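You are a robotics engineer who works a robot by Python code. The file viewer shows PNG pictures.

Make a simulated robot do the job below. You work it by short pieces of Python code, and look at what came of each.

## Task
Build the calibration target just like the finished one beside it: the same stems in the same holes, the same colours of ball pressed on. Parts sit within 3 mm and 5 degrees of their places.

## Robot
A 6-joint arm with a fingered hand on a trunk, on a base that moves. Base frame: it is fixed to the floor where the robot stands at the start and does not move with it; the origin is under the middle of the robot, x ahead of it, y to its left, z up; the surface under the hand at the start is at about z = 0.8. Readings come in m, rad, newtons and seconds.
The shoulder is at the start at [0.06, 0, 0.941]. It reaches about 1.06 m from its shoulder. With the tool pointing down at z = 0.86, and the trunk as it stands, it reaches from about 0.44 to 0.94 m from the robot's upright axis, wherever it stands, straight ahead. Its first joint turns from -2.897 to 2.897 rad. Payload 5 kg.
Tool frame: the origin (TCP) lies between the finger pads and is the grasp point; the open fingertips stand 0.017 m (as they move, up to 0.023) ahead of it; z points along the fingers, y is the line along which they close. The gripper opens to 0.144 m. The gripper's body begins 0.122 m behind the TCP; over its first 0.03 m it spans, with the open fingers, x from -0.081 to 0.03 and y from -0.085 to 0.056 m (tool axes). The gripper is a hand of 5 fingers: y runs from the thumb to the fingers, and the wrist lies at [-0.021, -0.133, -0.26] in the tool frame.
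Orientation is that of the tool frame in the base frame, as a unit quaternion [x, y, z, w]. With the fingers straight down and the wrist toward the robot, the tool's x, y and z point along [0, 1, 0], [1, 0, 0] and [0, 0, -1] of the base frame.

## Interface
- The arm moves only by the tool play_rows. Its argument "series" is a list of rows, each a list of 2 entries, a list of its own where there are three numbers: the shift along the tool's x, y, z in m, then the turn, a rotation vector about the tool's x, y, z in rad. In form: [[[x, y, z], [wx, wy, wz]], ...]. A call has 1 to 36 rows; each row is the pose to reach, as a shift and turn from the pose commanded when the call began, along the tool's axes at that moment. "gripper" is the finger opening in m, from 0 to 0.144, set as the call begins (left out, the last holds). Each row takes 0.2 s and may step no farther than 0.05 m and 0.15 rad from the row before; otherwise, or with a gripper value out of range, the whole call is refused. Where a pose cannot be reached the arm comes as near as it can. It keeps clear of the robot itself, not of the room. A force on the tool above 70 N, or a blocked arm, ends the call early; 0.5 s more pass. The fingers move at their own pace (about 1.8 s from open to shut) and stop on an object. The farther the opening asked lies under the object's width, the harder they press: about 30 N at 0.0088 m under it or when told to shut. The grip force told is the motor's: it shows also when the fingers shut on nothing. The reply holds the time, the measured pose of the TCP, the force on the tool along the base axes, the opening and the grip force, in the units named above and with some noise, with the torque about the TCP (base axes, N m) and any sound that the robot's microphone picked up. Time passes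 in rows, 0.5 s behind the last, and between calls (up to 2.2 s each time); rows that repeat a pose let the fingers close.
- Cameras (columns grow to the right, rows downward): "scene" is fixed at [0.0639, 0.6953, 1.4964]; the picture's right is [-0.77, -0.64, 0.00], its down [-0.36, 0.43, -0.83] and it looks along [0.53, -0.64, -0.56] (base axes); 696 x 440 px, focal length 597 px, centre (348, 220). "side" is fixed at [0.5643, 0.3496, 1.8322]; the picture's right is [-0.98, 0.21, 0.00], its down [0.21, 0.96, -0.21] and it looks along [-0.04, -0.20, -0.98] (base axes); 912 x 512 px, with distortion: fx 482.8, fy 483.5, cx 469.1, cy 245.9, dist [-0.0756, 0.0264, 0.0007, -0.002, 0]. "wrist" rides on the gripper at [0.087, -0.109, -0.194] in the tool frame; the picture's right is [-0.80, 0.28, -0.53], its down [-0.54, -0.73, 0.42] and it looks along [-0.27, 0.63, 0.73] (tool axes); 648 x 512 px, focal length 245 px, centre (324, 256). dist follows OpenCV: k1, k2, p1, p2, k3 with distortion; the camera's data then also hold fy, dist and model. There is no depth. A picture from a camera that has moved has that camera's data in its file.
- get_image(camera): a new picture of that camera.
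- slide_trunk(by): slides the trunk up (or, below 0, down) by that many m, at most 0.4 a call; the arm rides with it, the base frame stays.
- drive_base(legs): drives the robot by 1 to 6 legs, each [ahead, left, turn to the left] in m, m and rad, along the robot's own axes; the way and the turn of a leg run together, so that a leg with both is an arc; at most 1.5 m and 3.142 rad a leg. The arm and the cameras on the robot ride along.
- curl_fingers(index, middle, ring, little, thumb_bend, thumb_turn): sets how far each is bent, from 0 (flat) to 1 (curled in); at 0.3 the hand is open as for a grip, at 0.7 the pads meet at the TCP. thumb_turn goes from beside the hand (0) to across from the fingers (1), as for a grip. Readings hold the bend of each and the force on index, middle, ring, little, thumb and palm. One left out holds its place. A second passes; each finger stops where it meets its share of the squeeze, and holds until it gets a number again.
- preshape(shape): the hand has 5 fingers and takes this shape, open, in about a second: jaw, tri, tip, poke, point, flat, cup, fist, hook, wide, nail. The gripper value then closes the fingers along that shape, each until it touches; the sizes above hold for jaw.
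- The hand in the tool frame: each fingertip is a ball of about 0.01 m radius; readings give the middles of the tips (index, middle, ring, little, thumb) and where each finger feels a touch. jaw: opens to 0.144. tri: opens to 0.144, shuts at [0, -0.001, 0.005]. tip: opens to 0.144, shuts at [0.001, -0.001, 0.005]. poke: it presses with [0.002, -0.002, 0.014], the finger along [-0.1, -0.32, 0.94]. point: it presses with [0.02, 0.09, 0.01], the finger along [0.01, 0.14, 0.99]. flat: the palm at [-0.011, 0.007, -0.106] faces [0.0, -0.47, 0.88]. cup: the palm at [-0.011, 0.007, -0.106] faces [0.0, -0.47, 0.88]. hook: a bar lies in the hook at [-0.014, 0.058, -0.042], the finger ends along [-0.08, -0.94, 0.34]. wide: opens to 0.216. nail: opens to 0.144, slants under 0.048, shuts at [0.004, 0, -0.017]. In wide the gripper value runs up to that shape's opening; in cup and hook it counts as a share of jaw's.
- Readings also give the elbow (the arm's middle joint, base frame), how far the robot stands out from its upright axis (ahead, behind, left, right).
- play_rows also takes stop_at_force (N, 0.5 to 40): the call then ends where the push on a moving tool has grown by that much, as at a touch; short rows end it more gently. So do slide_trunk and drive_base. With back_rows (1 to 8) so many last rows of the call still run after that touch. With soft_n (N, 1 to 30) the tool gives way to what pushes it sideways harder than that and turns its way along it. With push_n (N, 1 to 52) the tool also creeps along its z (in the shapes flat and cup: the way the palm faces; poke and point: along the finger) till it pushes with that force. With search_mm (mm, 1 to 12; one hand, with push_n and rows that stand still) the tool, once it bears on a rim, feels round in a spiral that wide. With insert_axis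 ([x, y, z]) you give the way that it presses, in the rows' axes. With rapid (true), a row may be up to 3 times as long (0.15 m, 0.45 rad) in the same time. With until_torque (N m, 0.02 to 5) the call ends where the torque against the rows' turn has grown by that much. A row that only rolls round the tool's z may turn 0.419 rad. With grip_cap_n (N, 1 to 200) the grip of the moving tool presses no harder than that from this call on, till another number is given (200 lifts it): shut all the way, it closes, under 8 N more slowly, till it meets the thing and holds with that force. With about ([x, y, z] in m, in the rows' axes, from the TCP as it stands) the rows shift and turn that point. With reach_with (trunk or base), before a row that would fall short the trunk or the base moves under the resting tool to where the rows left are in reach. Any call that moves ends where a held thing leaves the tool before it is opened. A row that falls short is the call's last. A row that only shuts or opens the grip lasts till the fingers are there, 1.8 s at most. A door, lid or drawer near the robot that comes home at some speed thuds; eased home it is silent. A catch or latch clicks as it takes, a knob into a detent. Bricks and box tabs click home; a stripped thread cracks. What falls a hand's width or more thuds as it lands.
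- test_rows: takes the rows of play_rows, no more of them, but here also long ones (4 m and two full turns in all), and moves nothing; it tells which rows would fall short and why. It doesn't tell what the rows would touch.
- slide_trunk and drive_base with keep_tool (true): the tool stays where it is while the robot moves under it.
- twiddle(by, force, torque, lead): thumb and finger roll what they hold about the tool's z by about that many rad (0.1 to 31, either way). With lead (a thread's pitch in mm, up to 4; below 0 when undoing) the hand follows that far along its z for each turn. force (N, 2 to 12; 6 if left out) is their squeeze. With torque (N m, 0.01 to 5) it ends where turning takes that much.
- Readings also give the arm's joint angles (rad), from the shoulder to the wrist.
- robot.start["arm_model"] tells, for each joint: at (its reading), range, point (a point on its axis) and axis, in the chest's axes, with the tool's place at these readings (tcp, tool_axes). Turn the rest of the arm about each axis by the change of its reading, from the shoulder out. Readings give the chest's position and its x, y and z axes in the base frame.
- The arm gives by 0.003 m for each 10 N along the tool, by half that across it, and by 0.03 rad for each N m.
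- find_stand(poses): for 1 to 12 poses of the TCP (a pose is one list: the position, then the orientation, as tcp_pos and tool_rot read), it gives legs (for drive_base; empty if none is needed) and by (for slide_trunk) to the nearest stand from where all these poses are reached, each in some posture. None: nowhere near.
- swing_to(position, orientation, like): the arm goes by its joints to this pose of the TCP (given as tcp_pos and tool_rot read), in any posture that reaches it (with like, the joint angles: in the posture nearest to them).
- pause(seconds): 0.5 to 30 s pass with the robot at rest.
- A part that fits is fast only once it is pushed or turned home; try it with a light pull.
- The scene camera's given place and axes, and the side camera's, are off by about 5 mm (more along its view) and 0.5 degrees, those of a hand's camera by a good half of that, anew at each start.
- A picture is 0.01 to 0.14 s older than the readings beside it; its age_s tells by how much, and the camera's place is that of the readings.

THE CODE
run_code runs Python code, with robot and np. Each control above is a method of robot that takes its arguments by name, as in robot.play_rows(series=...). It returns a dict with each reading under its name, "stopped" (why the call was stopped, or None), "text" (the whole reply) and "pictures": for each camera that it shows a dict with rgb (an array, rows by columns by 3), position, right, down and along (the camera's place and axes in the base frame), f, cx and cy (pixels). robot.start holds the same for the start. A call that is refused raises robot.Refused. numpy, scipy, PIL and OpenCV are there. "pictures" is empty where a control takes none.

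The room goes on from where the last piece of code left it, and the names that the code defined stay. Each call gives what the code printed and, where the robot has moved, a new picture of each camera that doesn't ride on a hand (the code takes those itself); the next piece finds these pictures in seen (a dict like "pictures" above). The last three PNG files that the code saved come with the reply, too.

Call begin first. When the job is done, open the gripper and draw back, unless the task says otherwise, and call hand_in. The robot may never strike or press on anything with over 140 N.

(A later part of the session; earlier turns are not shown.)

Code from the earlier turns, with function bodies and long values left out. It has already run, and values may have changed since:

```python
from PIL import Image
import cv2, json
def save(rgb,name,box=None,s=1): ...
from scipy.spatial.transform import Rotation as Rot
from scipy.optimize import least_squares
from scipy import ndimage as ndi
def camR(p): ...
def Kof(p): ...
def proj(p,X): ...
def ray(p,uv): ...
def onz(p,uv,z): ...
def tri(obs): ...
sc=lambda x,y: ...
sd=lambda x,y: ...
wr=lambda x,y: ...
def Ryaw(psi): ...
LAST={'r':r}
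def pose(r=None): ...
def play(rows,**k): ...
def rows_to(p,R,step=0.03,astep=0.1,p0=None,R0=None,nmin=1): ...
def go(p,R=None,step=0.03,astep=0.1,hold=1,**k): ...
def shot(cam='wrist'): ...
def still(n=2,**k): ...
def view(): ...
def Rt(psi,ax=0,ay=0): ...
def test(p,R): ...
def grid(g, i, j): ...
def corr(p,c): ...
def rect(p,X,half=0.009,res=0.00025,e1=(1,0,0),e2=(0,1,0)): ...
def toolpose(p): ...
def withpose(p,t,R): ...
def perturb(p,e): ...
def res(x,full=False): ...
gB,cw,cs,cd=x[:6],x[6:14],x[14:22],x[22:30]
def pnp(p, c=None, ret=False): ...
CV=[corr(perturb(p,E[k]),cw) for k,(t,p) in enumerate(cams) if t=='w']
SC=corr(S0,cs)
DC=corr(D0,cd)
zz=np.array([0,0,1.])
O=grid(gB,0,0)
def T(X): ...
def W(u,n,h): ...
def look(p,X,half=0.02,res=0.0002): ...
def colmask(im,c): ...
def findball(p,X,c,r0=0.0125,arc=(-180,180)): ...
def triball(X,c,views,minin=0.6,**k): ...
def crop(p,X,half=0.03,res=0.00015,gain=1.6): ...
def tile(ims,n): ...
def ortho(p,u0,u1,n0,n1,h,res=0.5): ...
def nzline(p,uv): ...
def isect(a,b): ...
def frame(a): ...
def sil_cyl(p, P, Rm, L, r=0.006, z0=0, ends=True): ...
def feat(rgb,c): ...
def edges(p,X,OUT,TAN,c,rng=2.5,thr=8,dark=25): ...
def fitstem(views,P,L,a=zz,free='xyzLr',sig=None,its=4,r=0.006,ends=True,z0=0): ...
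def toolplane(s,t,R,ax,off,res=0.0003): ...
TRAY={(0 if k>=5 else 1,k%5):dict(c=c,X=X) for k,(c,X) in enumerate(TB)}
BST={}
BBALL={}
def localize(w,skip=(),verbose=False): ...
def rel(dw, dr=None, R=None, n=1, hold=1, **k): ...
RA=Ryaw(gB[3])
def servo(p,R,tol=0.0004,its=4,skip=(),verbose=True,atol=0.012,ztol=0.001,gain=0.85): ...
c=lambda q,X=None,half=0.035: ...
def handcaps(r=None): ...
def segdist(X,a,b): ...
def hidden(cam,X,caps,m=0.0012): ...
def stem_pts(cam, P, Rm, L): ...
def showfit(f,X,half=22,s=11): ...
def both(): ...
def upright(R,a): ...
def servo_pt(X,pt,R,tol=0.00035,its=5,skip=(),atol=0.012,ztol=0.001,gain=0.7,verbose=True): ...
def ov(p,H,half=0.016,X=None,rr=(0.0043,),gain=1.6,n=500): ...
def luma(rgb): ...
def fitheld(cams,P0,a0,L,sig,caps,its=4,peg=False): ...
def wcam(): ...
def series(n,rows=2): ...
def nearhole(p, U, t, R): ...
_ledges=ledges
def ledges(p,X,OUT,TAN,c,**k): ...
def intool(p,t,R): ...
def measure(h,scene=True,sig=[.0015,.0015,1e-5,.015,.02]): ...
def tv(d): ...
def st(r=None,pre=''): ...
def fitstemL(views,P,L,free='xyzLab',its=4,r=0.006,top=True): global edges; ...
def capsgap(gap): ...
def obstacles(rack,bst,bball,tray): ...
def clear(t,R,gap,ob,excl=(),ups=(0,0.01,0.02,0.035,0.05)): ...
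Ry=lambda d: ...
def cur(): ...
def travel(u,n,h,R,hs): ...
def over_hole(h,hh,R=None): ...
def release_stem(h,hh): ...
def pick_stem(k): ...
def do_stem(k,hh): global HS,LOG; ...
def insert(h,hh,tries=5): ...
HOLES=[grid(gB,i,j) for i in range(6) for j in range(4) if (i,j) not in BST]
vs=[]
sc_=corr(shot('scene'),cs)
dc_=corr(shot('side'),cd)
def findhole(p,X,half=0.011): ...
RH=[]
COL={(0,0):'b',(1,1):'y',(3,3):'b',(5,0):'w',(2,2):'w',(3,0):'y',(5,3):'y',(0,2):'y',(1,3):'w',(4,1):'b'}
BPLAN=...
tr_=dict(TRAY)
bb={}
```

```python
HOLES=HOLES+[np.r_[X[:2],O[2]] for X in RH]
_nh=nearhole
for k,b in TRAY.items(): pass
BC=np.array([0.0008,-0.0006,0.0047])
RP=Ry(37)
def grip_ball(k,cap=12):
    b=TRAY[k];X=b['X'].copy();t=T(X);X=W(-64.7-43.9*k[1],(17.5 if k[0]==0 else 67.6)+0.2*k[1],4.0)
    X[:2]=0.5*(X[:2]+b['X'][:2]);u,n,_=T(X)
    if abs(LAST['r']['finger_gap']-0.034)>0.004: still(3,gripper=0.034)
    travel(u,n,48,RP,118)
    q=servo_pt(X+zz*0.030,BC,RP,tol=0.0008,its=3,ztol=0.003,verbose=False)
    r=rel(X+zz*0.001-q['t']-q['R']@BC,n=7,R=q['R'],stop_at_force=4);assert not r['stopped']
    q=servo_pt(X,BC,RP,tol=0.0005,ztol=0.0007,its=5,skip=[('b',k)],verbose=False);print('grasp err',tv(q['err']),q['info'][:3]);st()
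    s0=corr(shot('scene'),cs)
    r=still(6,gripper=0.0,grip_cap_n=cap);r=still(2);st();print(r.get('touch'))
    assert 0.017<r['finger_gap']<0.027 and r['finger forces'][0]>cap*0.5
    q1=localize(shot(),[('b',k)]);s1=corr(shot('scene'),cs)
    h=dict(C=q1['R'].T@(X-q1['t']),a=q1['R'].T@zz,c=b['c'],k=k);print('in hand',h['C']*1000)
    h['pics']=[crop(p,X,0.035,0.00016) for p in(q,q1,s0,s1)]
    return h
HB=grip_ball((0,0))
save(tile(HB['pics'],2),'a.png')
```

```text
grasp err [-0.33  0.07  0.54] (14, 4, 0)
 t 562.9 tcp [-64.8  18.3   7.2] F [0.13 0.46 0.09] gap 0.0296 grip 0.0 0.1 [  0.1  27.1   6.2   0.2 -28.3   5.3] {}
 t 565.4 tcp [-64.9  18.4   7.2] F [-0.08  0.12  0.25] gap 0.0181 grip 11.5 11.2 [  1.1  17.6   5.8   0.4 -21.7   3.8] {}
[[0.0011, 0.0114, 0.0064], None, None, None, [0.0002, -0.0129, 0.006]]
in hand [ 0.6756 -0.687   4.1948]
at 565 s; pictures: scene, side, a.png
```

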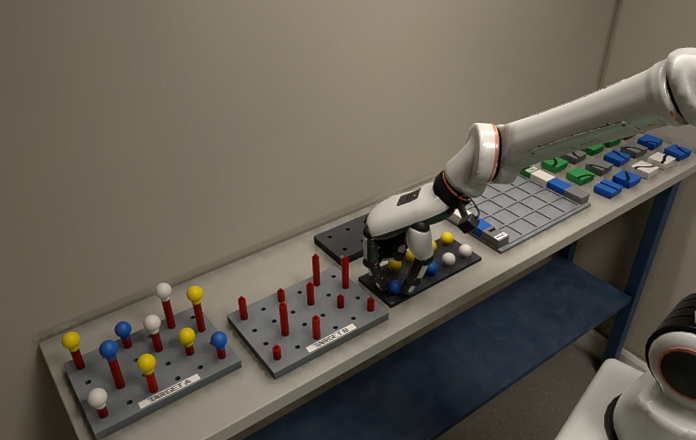

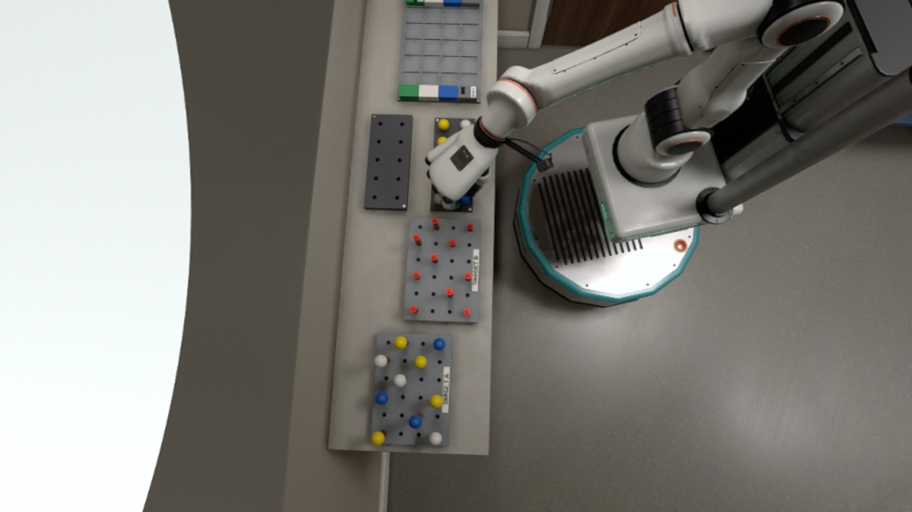

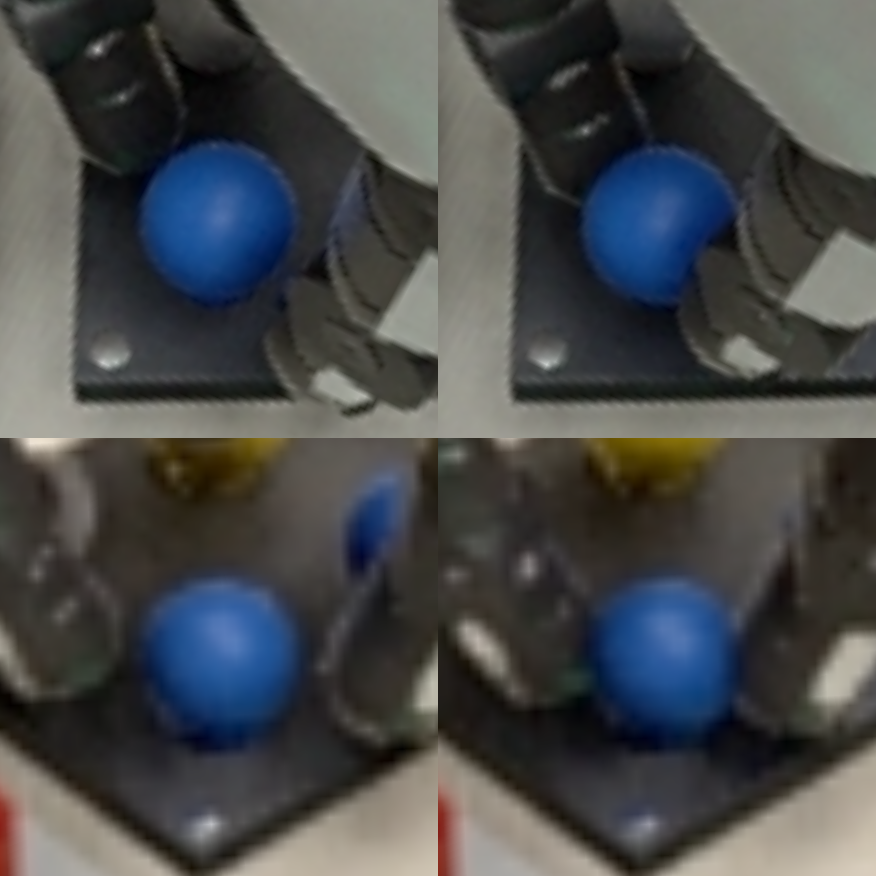

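```python
r=rel(zz*0.012,n=4,hold=0,stop_at_force=5);st();TRAY.pop((0,0))
r=rel(zz*0.03,n=3,hold=1);st()
go(W(-65,18,125),RP,step=0.02)
BV=[]
for dps in(80,37,0):
    go(W(90,50,125),Ry(dps),hold=3);q,cc=both();BV.append(cc);st()
ims=[crop(m[1],HB['C']+[0,0,0.005],0.03,0.00014) for m in BV]
def pcrop(p,X,half=24,s=9,gain=1.4):
    c0=proj(p,X)[0].round().astype(int);im=np.array(Image.fromarray(p['rgb']).crop((c0[0]-half,c0[1]-half,c0[0]+half,c0[1]+half)).resize((2*half*s,)*2,Image.BICUBIC));return np.clip(im*gain,0,255).astype(np.uint8)
save(tile([pcrop(m[1],HB['C'],20,12) for m in BV]+[pcrop(m[0],HB['C'],24,10) for m in BV],3),'a.png')
save(crop(localize(shot()),W(-65,18,-10),0.03,0.0001),'b.png')
```

```text
t 566.5 tcp [-66.1  18.7  20.1] F [ 0.02 -0.32 -0.2 ] gap 0.0181 grip 11.6 11.2 [  1.1  17.6   5.8   0.4 -21.7   3.8] {}
 t 567.8 tcp [-65.6  19.1  50.6] F [-0.8   0.51 -0.4 ] gap 0.0181 grip 11.4 11.1 [  1.1  17.6   5.8   0.4 -21.7   3.8] {}
 t 571.6 tcp [ 89.6  51.8 123.4] F [ 0.65  0.11 -0.17] gap 0.016 grip 11.9 11.6 [  1.1  18.9   5.6   0.7 -21.1   4.9] {}
 t 573.9 tcp [ 91.6  49.7 126. ] F [-0.14  0.34 -0.01] gap 0.0167 grip 11.9 11.5 [  1.1  18.9   5.6   0.  -21.    3.5] {}
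 t 576.0 tcp [ 88.3  50.1 125.1] F [-0.44 -0.13 -0.05] gap 0.0167 grip 11.8 11.5 [  1.1  18.9   5.6   0.  -21.    3.5] {}
at 576 s; pictures: scene, side, a.png, b.png
```

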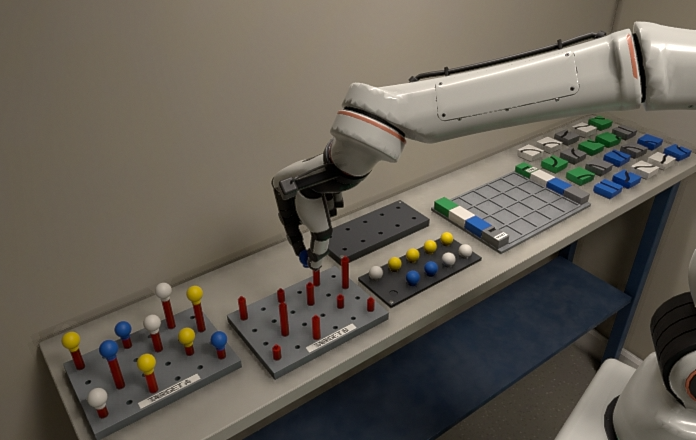

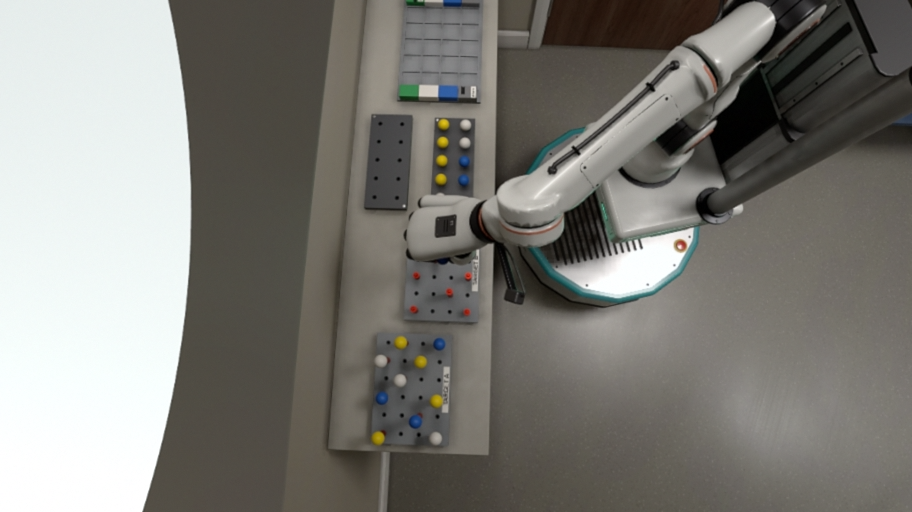

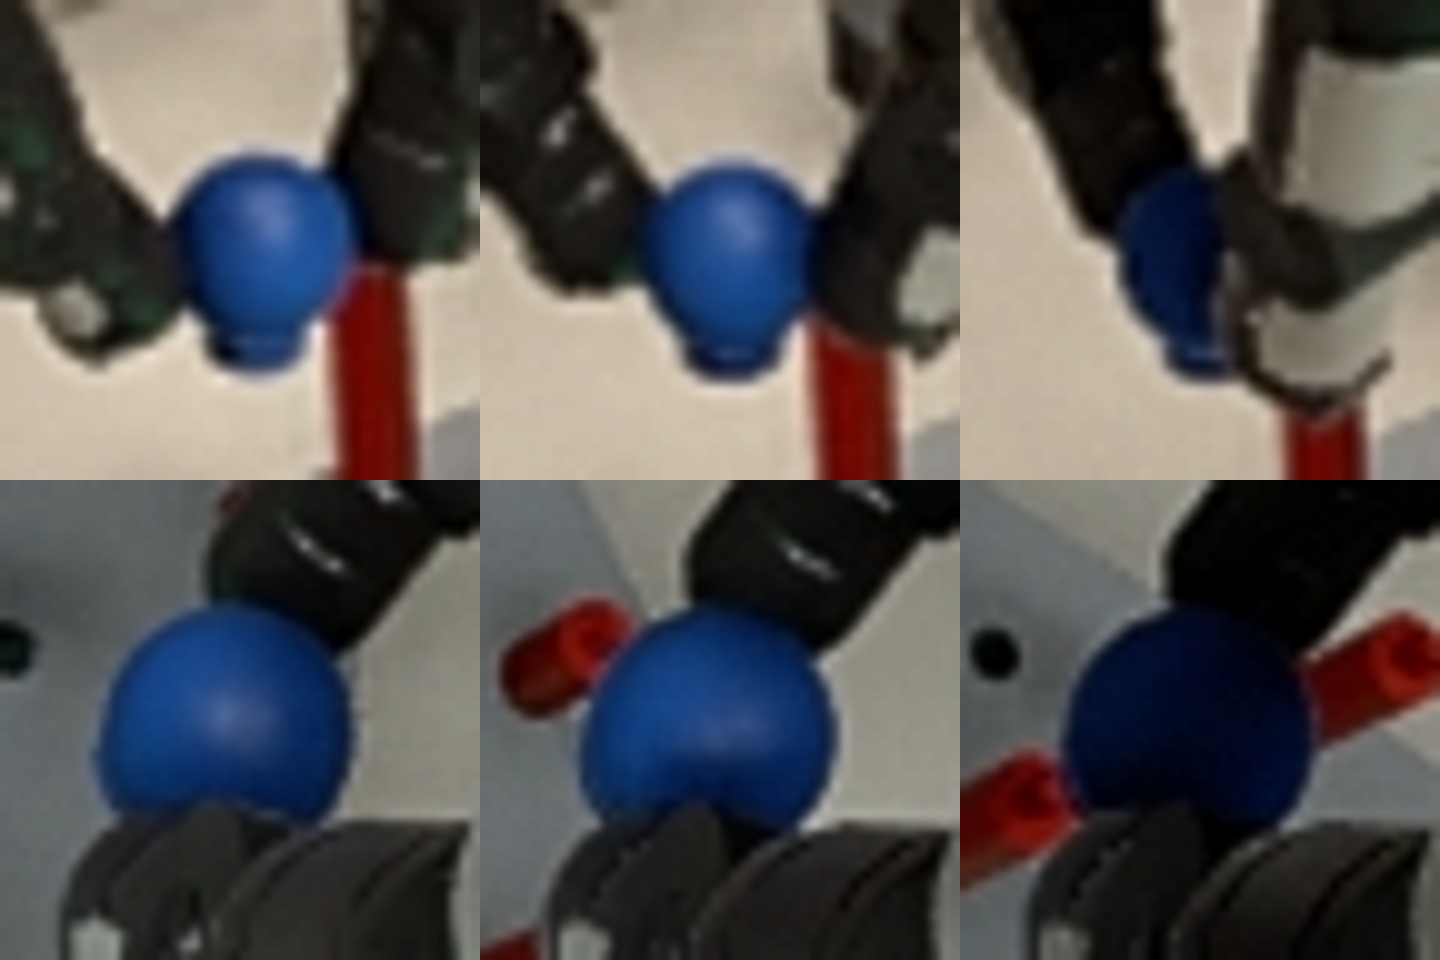

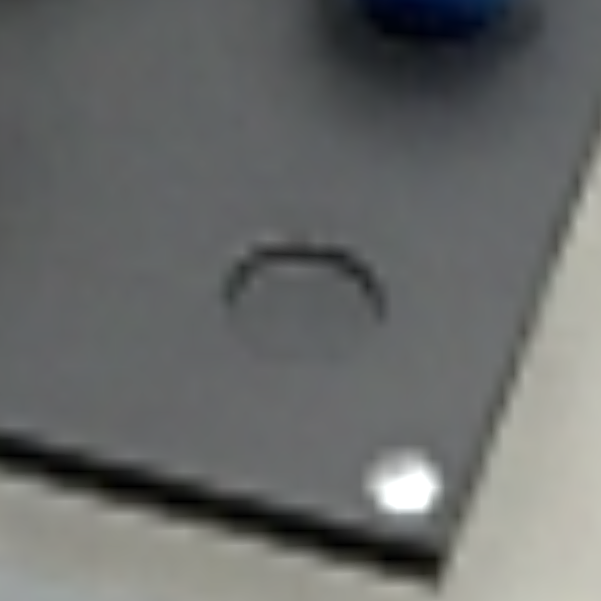

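```python
COLLAR=dict(r=0.0068,L=0.017)
def ball_pts(cam,C,a):
    v=cam['position']-C;d=np.linalg.norm(v);v/=d;e1=np.cross(a,v);e1/=np.linalg.norm(e1);e2=np.cross(v,e1)  # e2 ~ up
    out=[];r=0.012;sa=r/d;ca=np.sqrt(1-sa*sa)
    cr,cl=COLLAR['r'],COLLAR['L'];sel=a@v;cel=np.sqrt(1-sel*sel);f=np.cross(e1,a)  # f: horizontal toward camera
    def in_collar(x,y): return abs(x)<cr+0.001 and y<0 and -y<cl*cel+sel*np.sqrt(max(cr*cr-x*x,0))+0.001
    for th in np.radians(np.arange(0,360,6)):
        e=e1*np.cos(th)+e2*np.sin(th)
        if in_collar(r*np.cos(th),r*np.sin(th)): continue
        out.append(((e*ca+v*sa)*r,e,np.cross(v,e),0))
    def add(p,e,t):
        if np.hypot(p@e1,p@e2)>r+0.0012: out.append((p,e,t,1))
    for sg in(-1,1):
        for z in np.arange(0.010,cl-0.0004,0.0005): add(sg*e1*cr-a*z,sg*e1,a)
    for th in np.linspace(-1.35,1.35,19):
        e=f*np.cos(th)+e1*np.sin(th);add(e*cr-a*cl,e,np.cross(a,e))
    return [np.array([o[k] for o in out]) for k in range(4)]
def bedges(p,X,OUT,TAN,c,rng):
    Ue,N,ok=_ledges(p,X,OUT,TAN,c,rng=rng,thr=12)
    im=p['rgb'].astype(np.float32);sm=lambda o:cv2.remap(im,(Ue+N*o).astype(np.float32)[:,None,0],(Ue+N*o).astype(np.float32)[:,None,1],cv2.INTER_LINEAR)[:,0]
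    o=sm(1.8);ok&=(o[:,0]-o[:,1]<0.3*o[:,0]+6)
    if c=='w': ok&=(sm(-1.2).mean(1)>o.mean(1)+10)
    if c=='y': ok&=(sm(-1.2)@[.3,.59,.11]>o@[.3,.59,.11]+10)
    return Ue,N,ok
def fitball(cams,C0,a0,c,sig,caps,its=4,geo=False):
    a0=a0/np.linalg.norm(a0);x=np.zeros(9)
    def model(x,p,part):
        q=p.copy();h=q@a0;rad=q-np.outer(h,a0);m=(part==1)[:,None]
        q2=(rad*(1+x[5]/COLLAR['r'])+np.outer(h*(1+x[6]/COLLAR['L']),a0))@Rot.from_rotvec([x[3],x[4],0]).as_matrix().T
        return C0+x[:3]+np.where(m,q2,q)
    for it in range(its):
        D=[]
        for p in cams:
            pt,e,tan,part=ball_pts(p,C0,a0);X=model(x,pt,part);Ue,N,ok=bedges(p,X,e,tan,c,3 if it<2 else 1.5)
            ok&=~hidden(p,X,caps,m=0.0003)
            if ok.sum()>3: D.append((p,pt[ok],part[ok],Ue[ok],N[ok]))
        def rs(x): return np.concatenate([(((proj(p,model(x,pt,part))-Ue)*N).sum(1)+x[7+(p['f']>400)]*1000)/0.25 for p,pt,part,Ue,N in D]+[x/np.r_[sig,[.002,.002] if geo else [1e-5,1e-5],.00015,.00015]])
        so=least_squares(rs,x,loss='soft_l1',x_scale=.001);x=so.x
    a=Rot.from_rotvec([x[3],x[4],0]).as_matrix()@a0;C=C0+x[:3]
    return dict(C=C,a=a,tip=C-a*0.017,x=x,n=[(int((d[2]==0).sum()),int(d[2].sum())) for d in D],med=np.median(np.abs(so.fun))*.25,sd=np.sqrt(np.diag(np.linalg.inv(so.jac.T@so.jac))),model=[(d[0],proj(d[0],model(x,d[1],d[2])),d[3]) for d in D])
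caps=handcaps()
g=fitball([m[1] for m in BV]+[m[0] for m in BV],HB['C'],HB['a'],'b',[.002,.002,.002,.2,.2],caps,geo=True)
print(g['C']*1000,g['a'],g['tip']*1000,g['x']*1000,g['sd']*1000,g['n'],g['med'])
save(tile(showfit(g,g['C'],half=20,s=12),3),'a.png')
for m in BV:
    g1=fitball(m,g['C'],g['a'],'b',[.002,.002,.0005,.05,.05],caps);print(g1['C']*1000,g1['a'],g1['tip']*1000,g1['sd'][:5]*1000,g1['n'])
```

```text
[ 1.4111 -1.583   4.1446] [ 0.0363 -0.061  -0.9975] [ 0.7945 -0.5461 21.1017] [  0.7355  -0.896   -0.0502 -56.5936 -28.279    0.1977  -1.1622   0.0424  -0.146 ] [ 0.0931  0.0875  0.148   9.8675 11.4709  0.1234  0.2238  0.0616  0.041 ] [(25, 23), (30, 25), (22, 17), (30, 11), (18, 11), (14, 5)] 0.09096908048019613
[ 1.7679 -1.6503  3.6815] [ 0.0657 -0.0693 -0.9954] [ 0.6512 -0.4721 20.6038] [ 0.1074  0.1174  0.1461 13.7529 14.7288] [(33, 9), (24, 24)]
[ 1.4017 -1.6409  3.9956] [ 0.0644 -0.0749 -0.9951] [ 0.3069 -0.3674 20.9124] [ 0.1676  0.1454  0.1934 12.3507 12.8199] [(16, 9), (27, 25)]
[ 1.4611 -1.9041  3.5804] [ 0.0603 -0.1014 -0.993 ] [ 0.4359 -0.1801 20.4616] [ 0.2714  0.4327  0.4278 24.4838 11.595 ] [(13, 3), (22, 15)]
at 576 s; pictures: a.png
```

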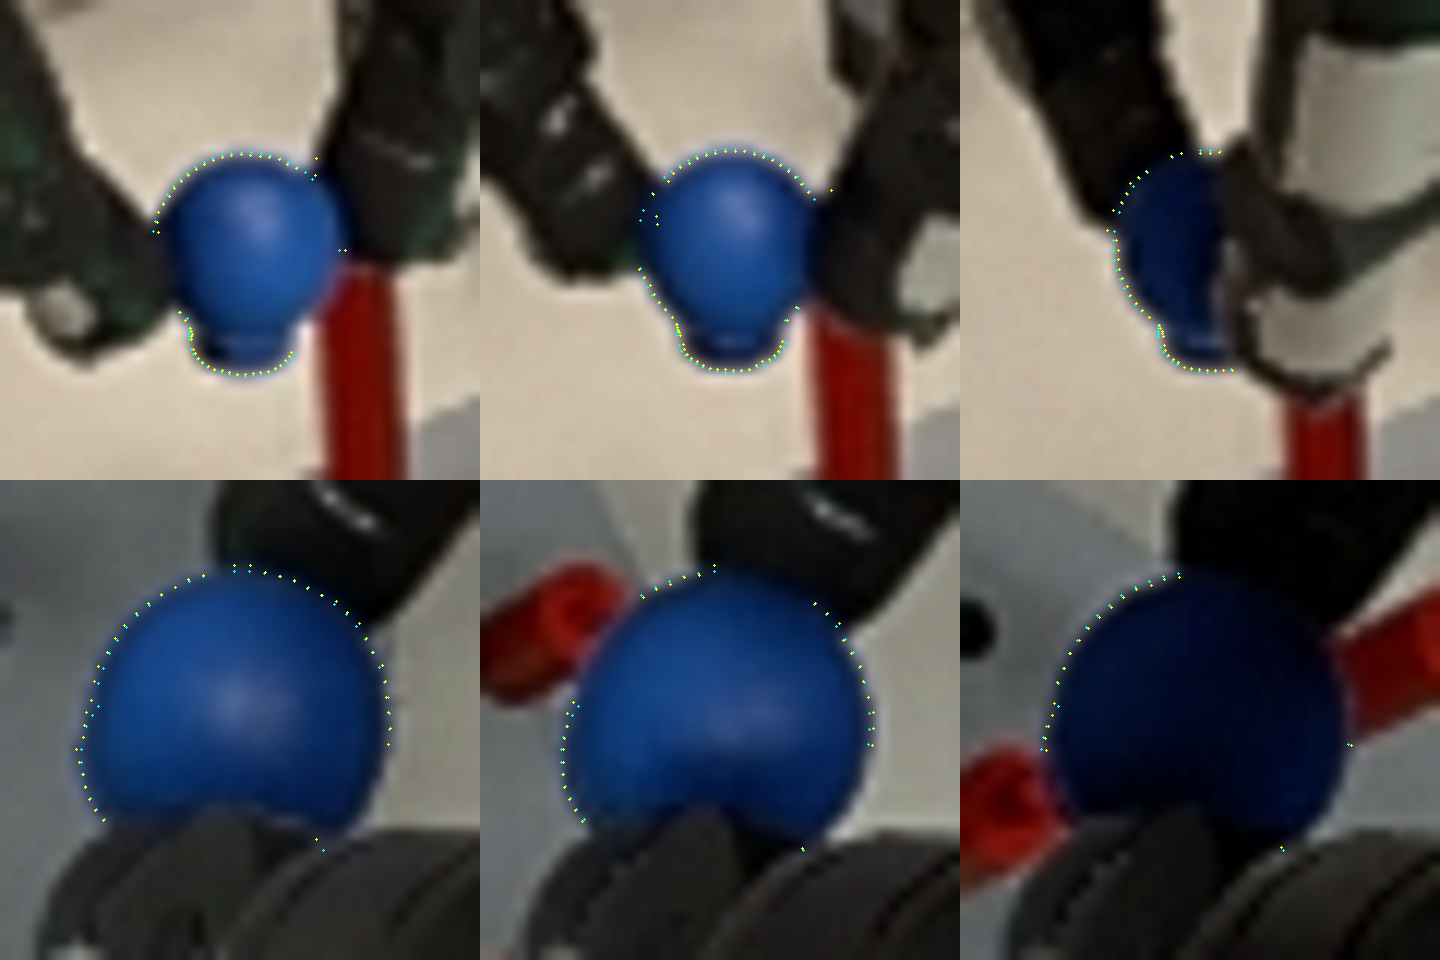

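```python
COLLAR=dict(r=0.007,L=0.016)
HB['C']=g['C'];HB['a']=g['a']
def bmeasure(h,sig=[.001,.001,.0002,.012,.012]):
    q=localize(shot());q['s']=corr(shot('scene'),cs);cc=[intool(q,q['t'],q['R']),intool(q['s'],q['t'],q['R'])]
    g=fitball(cc,h['C'],h['a'],h['c'],sig,handcaps());q['g']=g;g['tip']=g['C']-g['a']*0.016;q['tip']=q['t']+q['R']@g['tip'];return q
def top(hh):
    P_=BST[hh]['P'].copy();P_[2]=O[2]+BST[hh]['L']/1000;return P_
def over_stem(h,hh,dps=0):
    R=upright(Ry(dps),h['a']);S=top(hh);t=S+zz*0.017-R@h['C']
    cl=clear(t,R,0.032,obstacles({},BST,BBALL,TRAY),excl=('B'+str(hh),));print('clearance',cl);assert cl[0]>3
    t=T(t);travel(t[0],t[1],t[2]+20,R,135);h['R']=R
def align(h,hh,of=np.zeros(3),hv=0.0095):
    S=top(hh)
    for k in range(7):
        q=bmeasure(h);g=q['g'];d=S+of+zz*hv-q['tip']
        print('   ',k,tv(d),(g['C']*1000).round(2),g['a'].round(3),g['n'],q['info'][0])
        if np.linalg.norm(d[:2])<(0.0004 if k<4 else 0.0006) and abs(d[2])<0.0015: break
        if abs(d[2])<0.001: d[2]=0
        rel(d*([.7,.7,1] if np.linalg.norm(d)<0.002 else 1),R=q['R'],hold=2)
    return q
hh=(3,3);over_stem(HB,hh);q=align(HB,hh);g=q['g']
r=rel(-zz*(q['tip'][2]-top(hh)[2]+0.001),n=7,R=q['R'],stop_at_force=2.5)
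qa=bmeasure(HB);print('collar',tv(qa['tip']-top(hh)),(qa['g']['C']*1000).round(2));st()
save(tile(showfit(g,g['C'],half=24,s=10)+showfit(qa['g'],g['C'],half=24,s=10),2),'a.png')
```

```text
clearance (np.float64(19.1), 'B(2, 2)')
    0 [  1.67   1.75 -11.52] [ 1.37 -1.57  4.08] [ 0.056 -0.059 -0.997] [(22, 0), (13, 14)] 15
    1 [-0.16 -0.14 -0.05] [ 1.58 -1.48  3.59] [ 0.044 -0.057 -0.997] [(21, 1), (21, 9)] 15
STOPPED: stopped in row 7: the force on the tool changed by as much as was asked; the commanded pose now lies on the row's line, as far along as the tool got
collar [-0.25  0.13  1.15] [ 1.28 -1.41  4.03]
 t 584.5 tcp [106.1 110.   41. ] F [-0.46 -0.61  1.  ] gap 0.0163 grip 11.1 11.3 [  1.1  18.9   5.6   0.  -21.    3.5] {'heard': 'snap'}
at 585 s; pictures: scene, side, a.png
```

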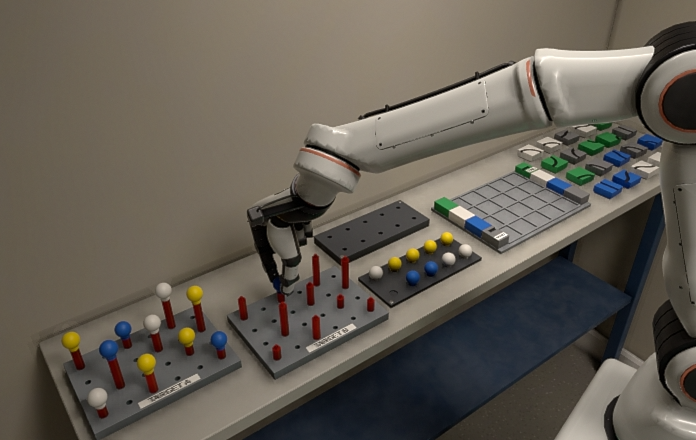

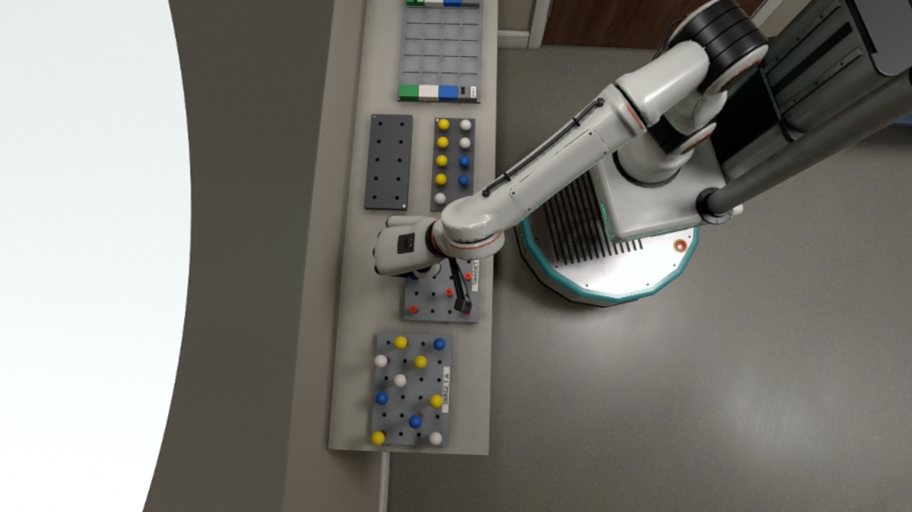

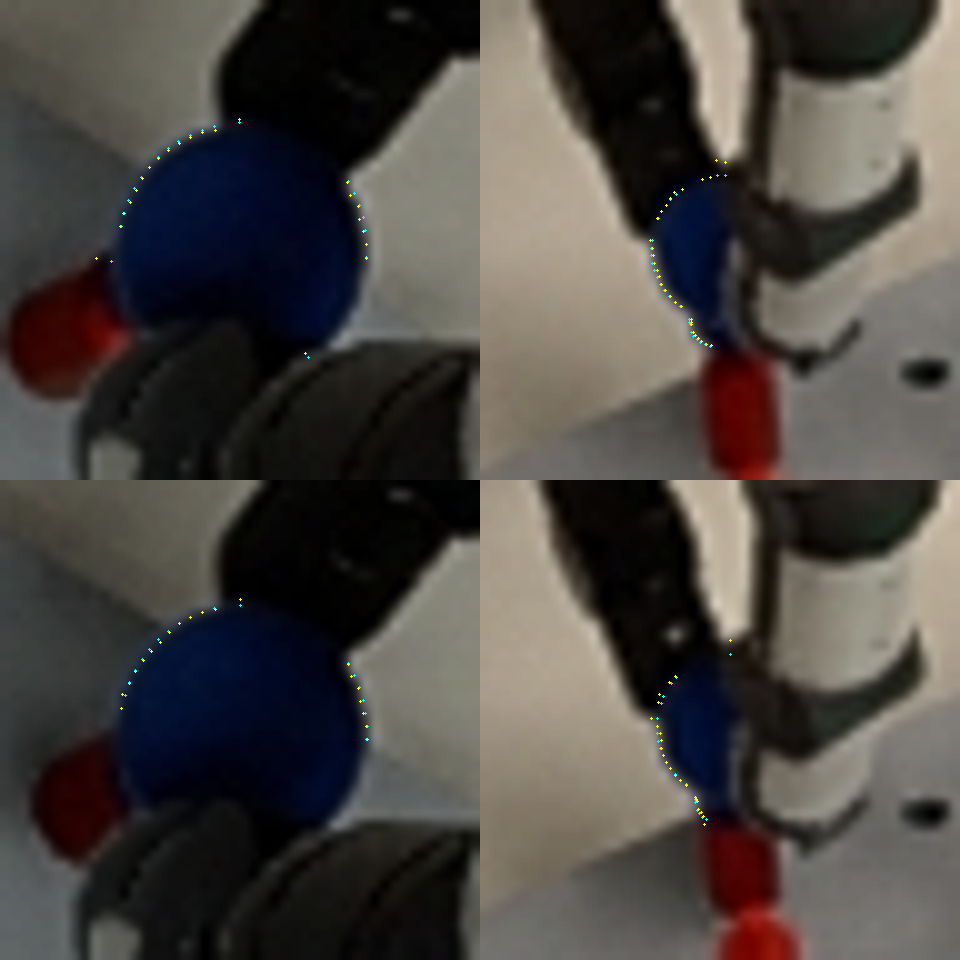

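```python
for k in range(4):
    r=rel(-zz*0.002,hold=3);qa=bmeasure(HB);st(pre=tv(qa['tip']-top(hh)))
    if r['mean force'][2]>7: break
p0=corr(shot('scene'),cs)
for k in range(8):
    r=rel(zz*0.002,hold=3);qa=bmeasure(HB);d=tv(qa['tip']-top(hh));st(pre=d)
    if r['mean force'][2]<-2.5 or d[2]>4: break
p1=corr(shot('scene'),cs)
save(tile([ov(p,grid(gB,*hh),0.03,grid(gB,*hh)+zz*0.02,rr=(0.006,)) for p in(p0,p1)],2),'a.png')
```

```text
[-0.07  0.43  0.92] t 585.4 tcp [106.4 110.1  40.7] F [ 0.04 -1.02  3.78] gap 0.0164 grip 11.2 12.5 [  1.1  18.9   5.6   0.  -21.    3.5] {}
[-0.24  1.14  0.86] t 586.3 tcp [106.9 109.8  40.8] F [-0.58 -1.42  6.64] gap 0.0166 grip 11.5 13.9 [  1.1  18.9   5.6   0.  -21.    3.5] {}
[-0.18  1.34  0.26] t 587.2 tcp [106.8 109.8  40.4] F [-0.41 -1.79  9.35] gap 0.0166 grip 11.8 14.6 [  1.1  18.9   5.6   0.  -21.    3.5] {}
[-0.18  1.28  0.84] t 588.1 tcp [106.9 109.9  40.6] F [-0.18 -0.9   7.5 ] gap 0.0166 grip 11.7 14.2 [  1.1  18.9   5.6   0.  -21.    3.5] {}
[-0.09  0.85  0.82] t 589.0 tcp [106.8 109.6  41. ] F [-0.21 -0.97  4.01] gap 0.0166 grip 11.7 12.9 [  1.1  18.9   5.6   0.  -21.    3.5] {}
[ 0.29 -0.15  1.5 ] t 589.9 tcp [106.6 111.1  41.5] F [-0.15  0.13  0.97] gap 0.0166 grip 11.4 11.7 [  1.1  18.9   5.6   0.  -21.    3.5] {}
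[-0.07  0.8   2.88] t 590.8 tcp [107.6 110.8  42.7] F [ 0.02  0.04 -0.3 ] gap 0.0166 grip 11.6 11.5 [  1.1  18.9   5.6   0.7 -20.2   3.8] {}
[-0.83  0.4   4.96] t 591.7 tcp [106.7 110.   44.2] F [ 0.11  0.41 -0.47] gap 0.0166 grip 11.8 11.3 [  1.1  18.9   5.6   0.7 -20.2   3.8] {}
at 592 s; pictures: scene, side, a.png
```

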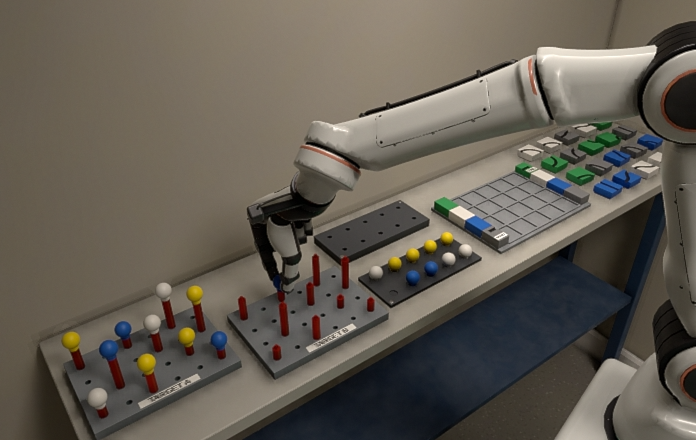

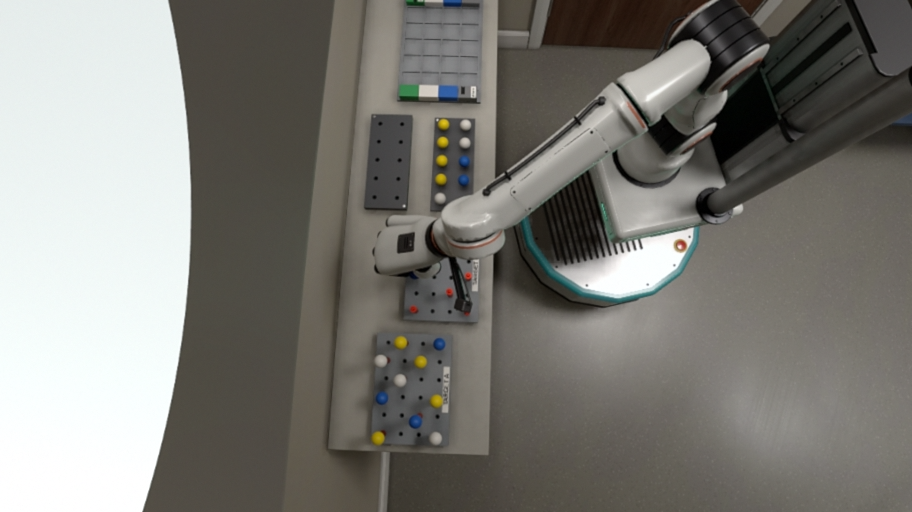

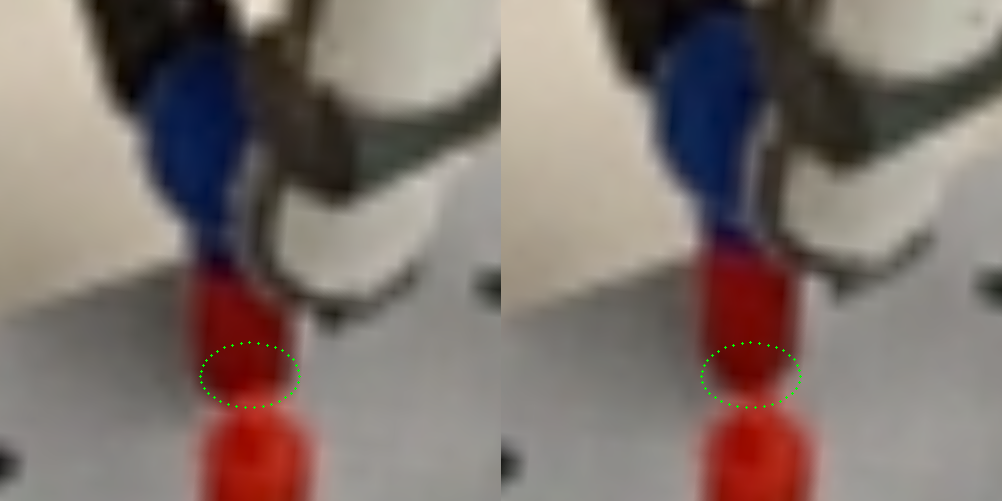

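```python
def release_ball(h,hh):
    r=still(3,grip_cap_n=8);r=still(5,gripper=0.034);st()
    r=rel(zz*0.012,n=3,hold=0);r=rel(zz*0.03,n=2,hold=1)
    BBALL[hh]=top(hh)+zz*0.017
r=rel(-zz*0.008,n=6,stop_at_force=5);qa=bmeasure(HB);st(pre=tv(qa['tip']-top(hh)))
assert tv(qa['tip']-top(hh))[2]<1.8
release_ball(HB,hh)
def lookspot(c):
    bg=W(-150,188,0) if c!='b' else W(130,215,-18)
    v=SC['position']-bg;return bg+v*(O[2]+0.128-bg[2])/v[2]
def lift_and_look(h):
    r=rel(zz*0.012,n=4,hold=0,stop_at_force=5);assert not r['stopped'];TRAY.pop(h['k'])
    r=rel(zz*0.03,n=3,hold=1);assert r['finger forces'][0]>6
    c0=cur();go(W(c0[0],c0[1],135),RP,step=0.02,hold=0)
    X=lookspot(h['c'])+zz*0.005;BV=[]
    for dps in(30,75):
        go(X,Ry(dps),hold=3);q,cc=both();BV.append(cc)
    st()
    g=fitball([m[1] for m in BV]+[m[0] for m in BV],h['C'],h['a'],h['c'],[.0015,.0015,.0007,.1,.1],handcaps())
    print('C',(g['C']*1000).round(2),'a',g['a'].round(3),'collar',((g['C']-g['a']*.017)*1000).round(2),'at grip',((h['C']-h['a']*.017)*1000).round(2),g['n'],round(g['med'],2),g['sd'][3:5])
    h['C']=g['C'];h['a']=g['a'];h['g']=g
    save(tile(showfit(g,g['C'],half=20,s=10),4),'a.png')
print(T(lookspot('b')),T(lookspot('y')))
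HB=grip_ball((1,1));lift_and_look(HB)
```

```text
STOPPED: stopped in row 7: the force on the tool changed by as much as was asked; the commanded pose now lies on the row's line, as far along as the tool got
[-0.64  1.01  1.06] t 593.6 tcp [105.9 110.8  39.9] F [-0.58 -0.27  1.7 ] gap 0.0168 grip 11.5 12.3 [  1.1  18.9   5.6   0.7 -20.2   3.8] {}
 t 596.8 tcp [105.7 111.7  40.5] F [ 0.11 -0.31  0.35] gap 0.0346 grip 0.1 0.0 [  0.1  27.    5.3   0.6 -28.4   3.8] {}
[199.7392  48.2583 128.    ] [-34.5703  43.0274 128.    ]
grasp err [-0.38 -0.19  0.48] (14, 6, 0)
 t 610.5 tcp [-110.9   69.6    8.4] F [-0.15 -0.16 -0.03] gap 0.0346 grip 0.1 0.0 [  0.1  27.    5.3   0.6 -28.4   3.8] {}
 t 613.3 tcp [-111.    69.6    8.5] F [-0.1  -0.35  0.13] gap 0.0225 grip 9.8 10.0 [  1.2  19.8   4.7   0.6 -20.1   4. ] {}
[[0.0011, 0.013, 0.005], None, None, None, [0.0005, -0.0109, 0.0062]]
in hand [ 0.6638 -0.8985  4.2324]
 t 620.5 tcp [-33.5  42.6 133.1] F [-0.29 -0.21  0.28] gap 0.0225 grip 9.7 9.4 [  1.2  19.8   4.7   0.6 -20.1   4. ] {}
C [ 1.03 -0.36  3.43] a [-0.037 -0.049 -0.998] collar [ 1.66  0.47 20.4 ] at grip [ 0.68 -0.79 21.23] [(35, 16), (32, 17), (18, 0), (22, 2)] 0.13 [0.0125 0.0202]
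at 621 s; pictures: scene, side, a.png
```

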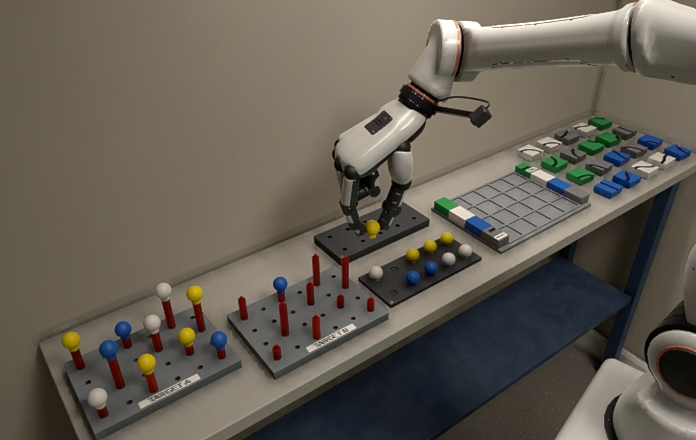

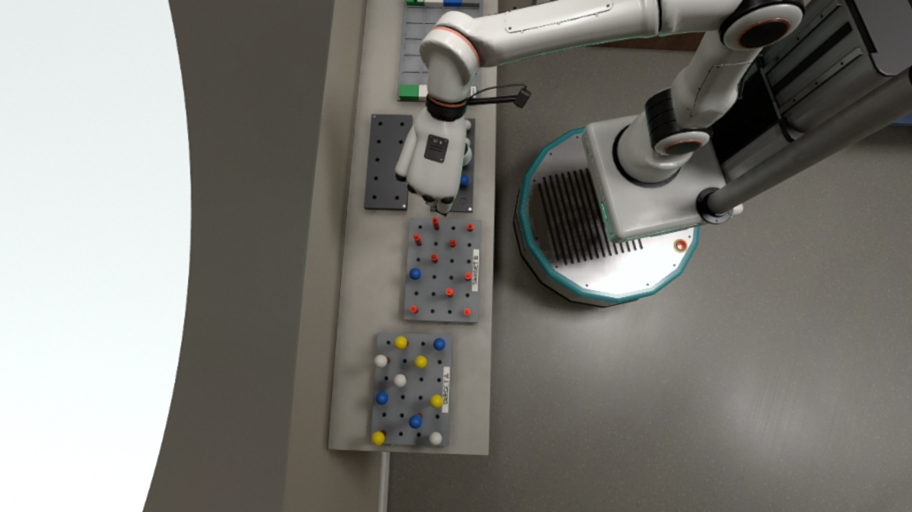

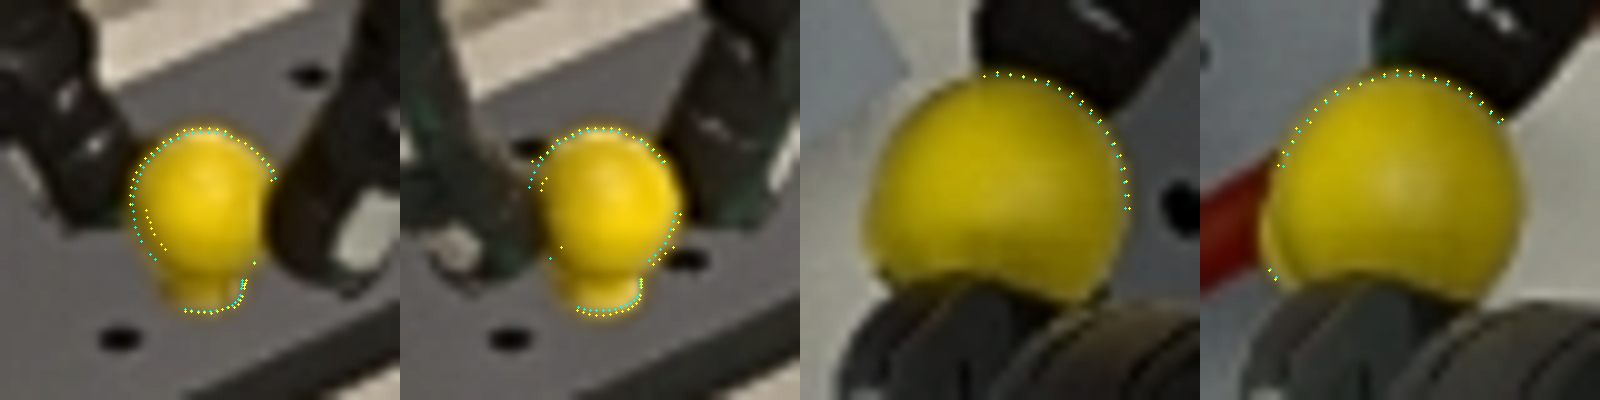

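```python
_bedges=bedges
def bedges(p,X,OUT,TAN,c,rng):
    if c!='y':
        Ue,N,ok=_ledges(p,X,OUT,TAN,c,rng=rng,thr=12)
    else:
        p2=dict(p);p2['rgb']=np.repeat(p['rgb'][...,2:3],3,2)
        Ue,N,ok=_ledges(p2,X,OUT,TAN,'w',rng=rng,thr=15,sign=1)
    im=p['rgb'].astype(np.float32);sm=lambda o:cv2.remap(im,(Ue+N*o).astype(np.float32)[:,None,0],(Ue+N*o).astype(np.float32)[:,None,1],cv2.INTER_LINEAR)[:,0]
    o=sm(1.8);i=sm(-1.8);ok&=(o[:,0]-o[:,1]<0.3*o[:,0]+6)
    if c=='y':
        ok&=(i[:,1]-i[:,2]>0.45*i[:,1])&(o[:,2]>50)
        U2,N2,ok2=_ledges(p,X,OUT,TAN,'y',rng=rng,thr=25,sign=-1);ok2&=(o.mean(1)<45)&~ok
        Ue=np.where(ok2[:,None],U2,Ue);ok|=ok2
    if c=='w': ok&=(i.mean(1)>55)&(np.ptp(i,axis=1)<0.25*i.mean(1)+8)
    return Ue,N,ok
def looks(h,spots):
    BV=[]
    for X,dps in spots:
        go(X,Ry(dps),hold=3);q,cc=both();BV.append(cc)
    g=fitball([m[1] for m in BV]+[m[0] for m in BV],h['C0'],h['a0'],h['c'],[.0015,.0015,.0007,.06,.06],handcaps())
    print('C',(g['C']*1000).round(2),'a',g['a'].round(3),'collar',((g['C']-g['a']*.017)*1000).round(2),'at grip',((h['C0']-h['a0']*.017)*1000).round(2),g['n'],round(g['med'],2),g['sd'][3:5])
    h['C']=g['C'];h['a']=g['a'];h['g']=g;h['BV']=BV
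    save(tile(showfit(g,g['C'],half=20,s=10),4),'a.png')
HB['C0']=np.array([0.6638,-0.8985,4.2324])/1000;HB['a0']=np.array([0,-0.006,-1.])
SB=lookspot('b')+zz*0.007;SW=lookspot('w')+zz*0.007
looks(HB,[(SB,75),(SB,30)]);st()
```

```text
C [1.04 0.29 4.26] a [ 0.042 -0.053 -0.998] collar [ 0.32  1.19 21.22] at grip [ 0.66 -0.8  21.23] [(29, 25), (34, 24), (20, 7), (31, 5)] 0.12 [0.0091 0.0103]
 t 625.7 tcp [198.   48.2 135.6] F [-0.26 -0.02 -0.12] gap 0.0225 grip 10.1 9.6 [  1.2  19.8   4.7  -1.5 -19.7   3.5] {}
at 626 s; pictures: scene, side, a.png
```

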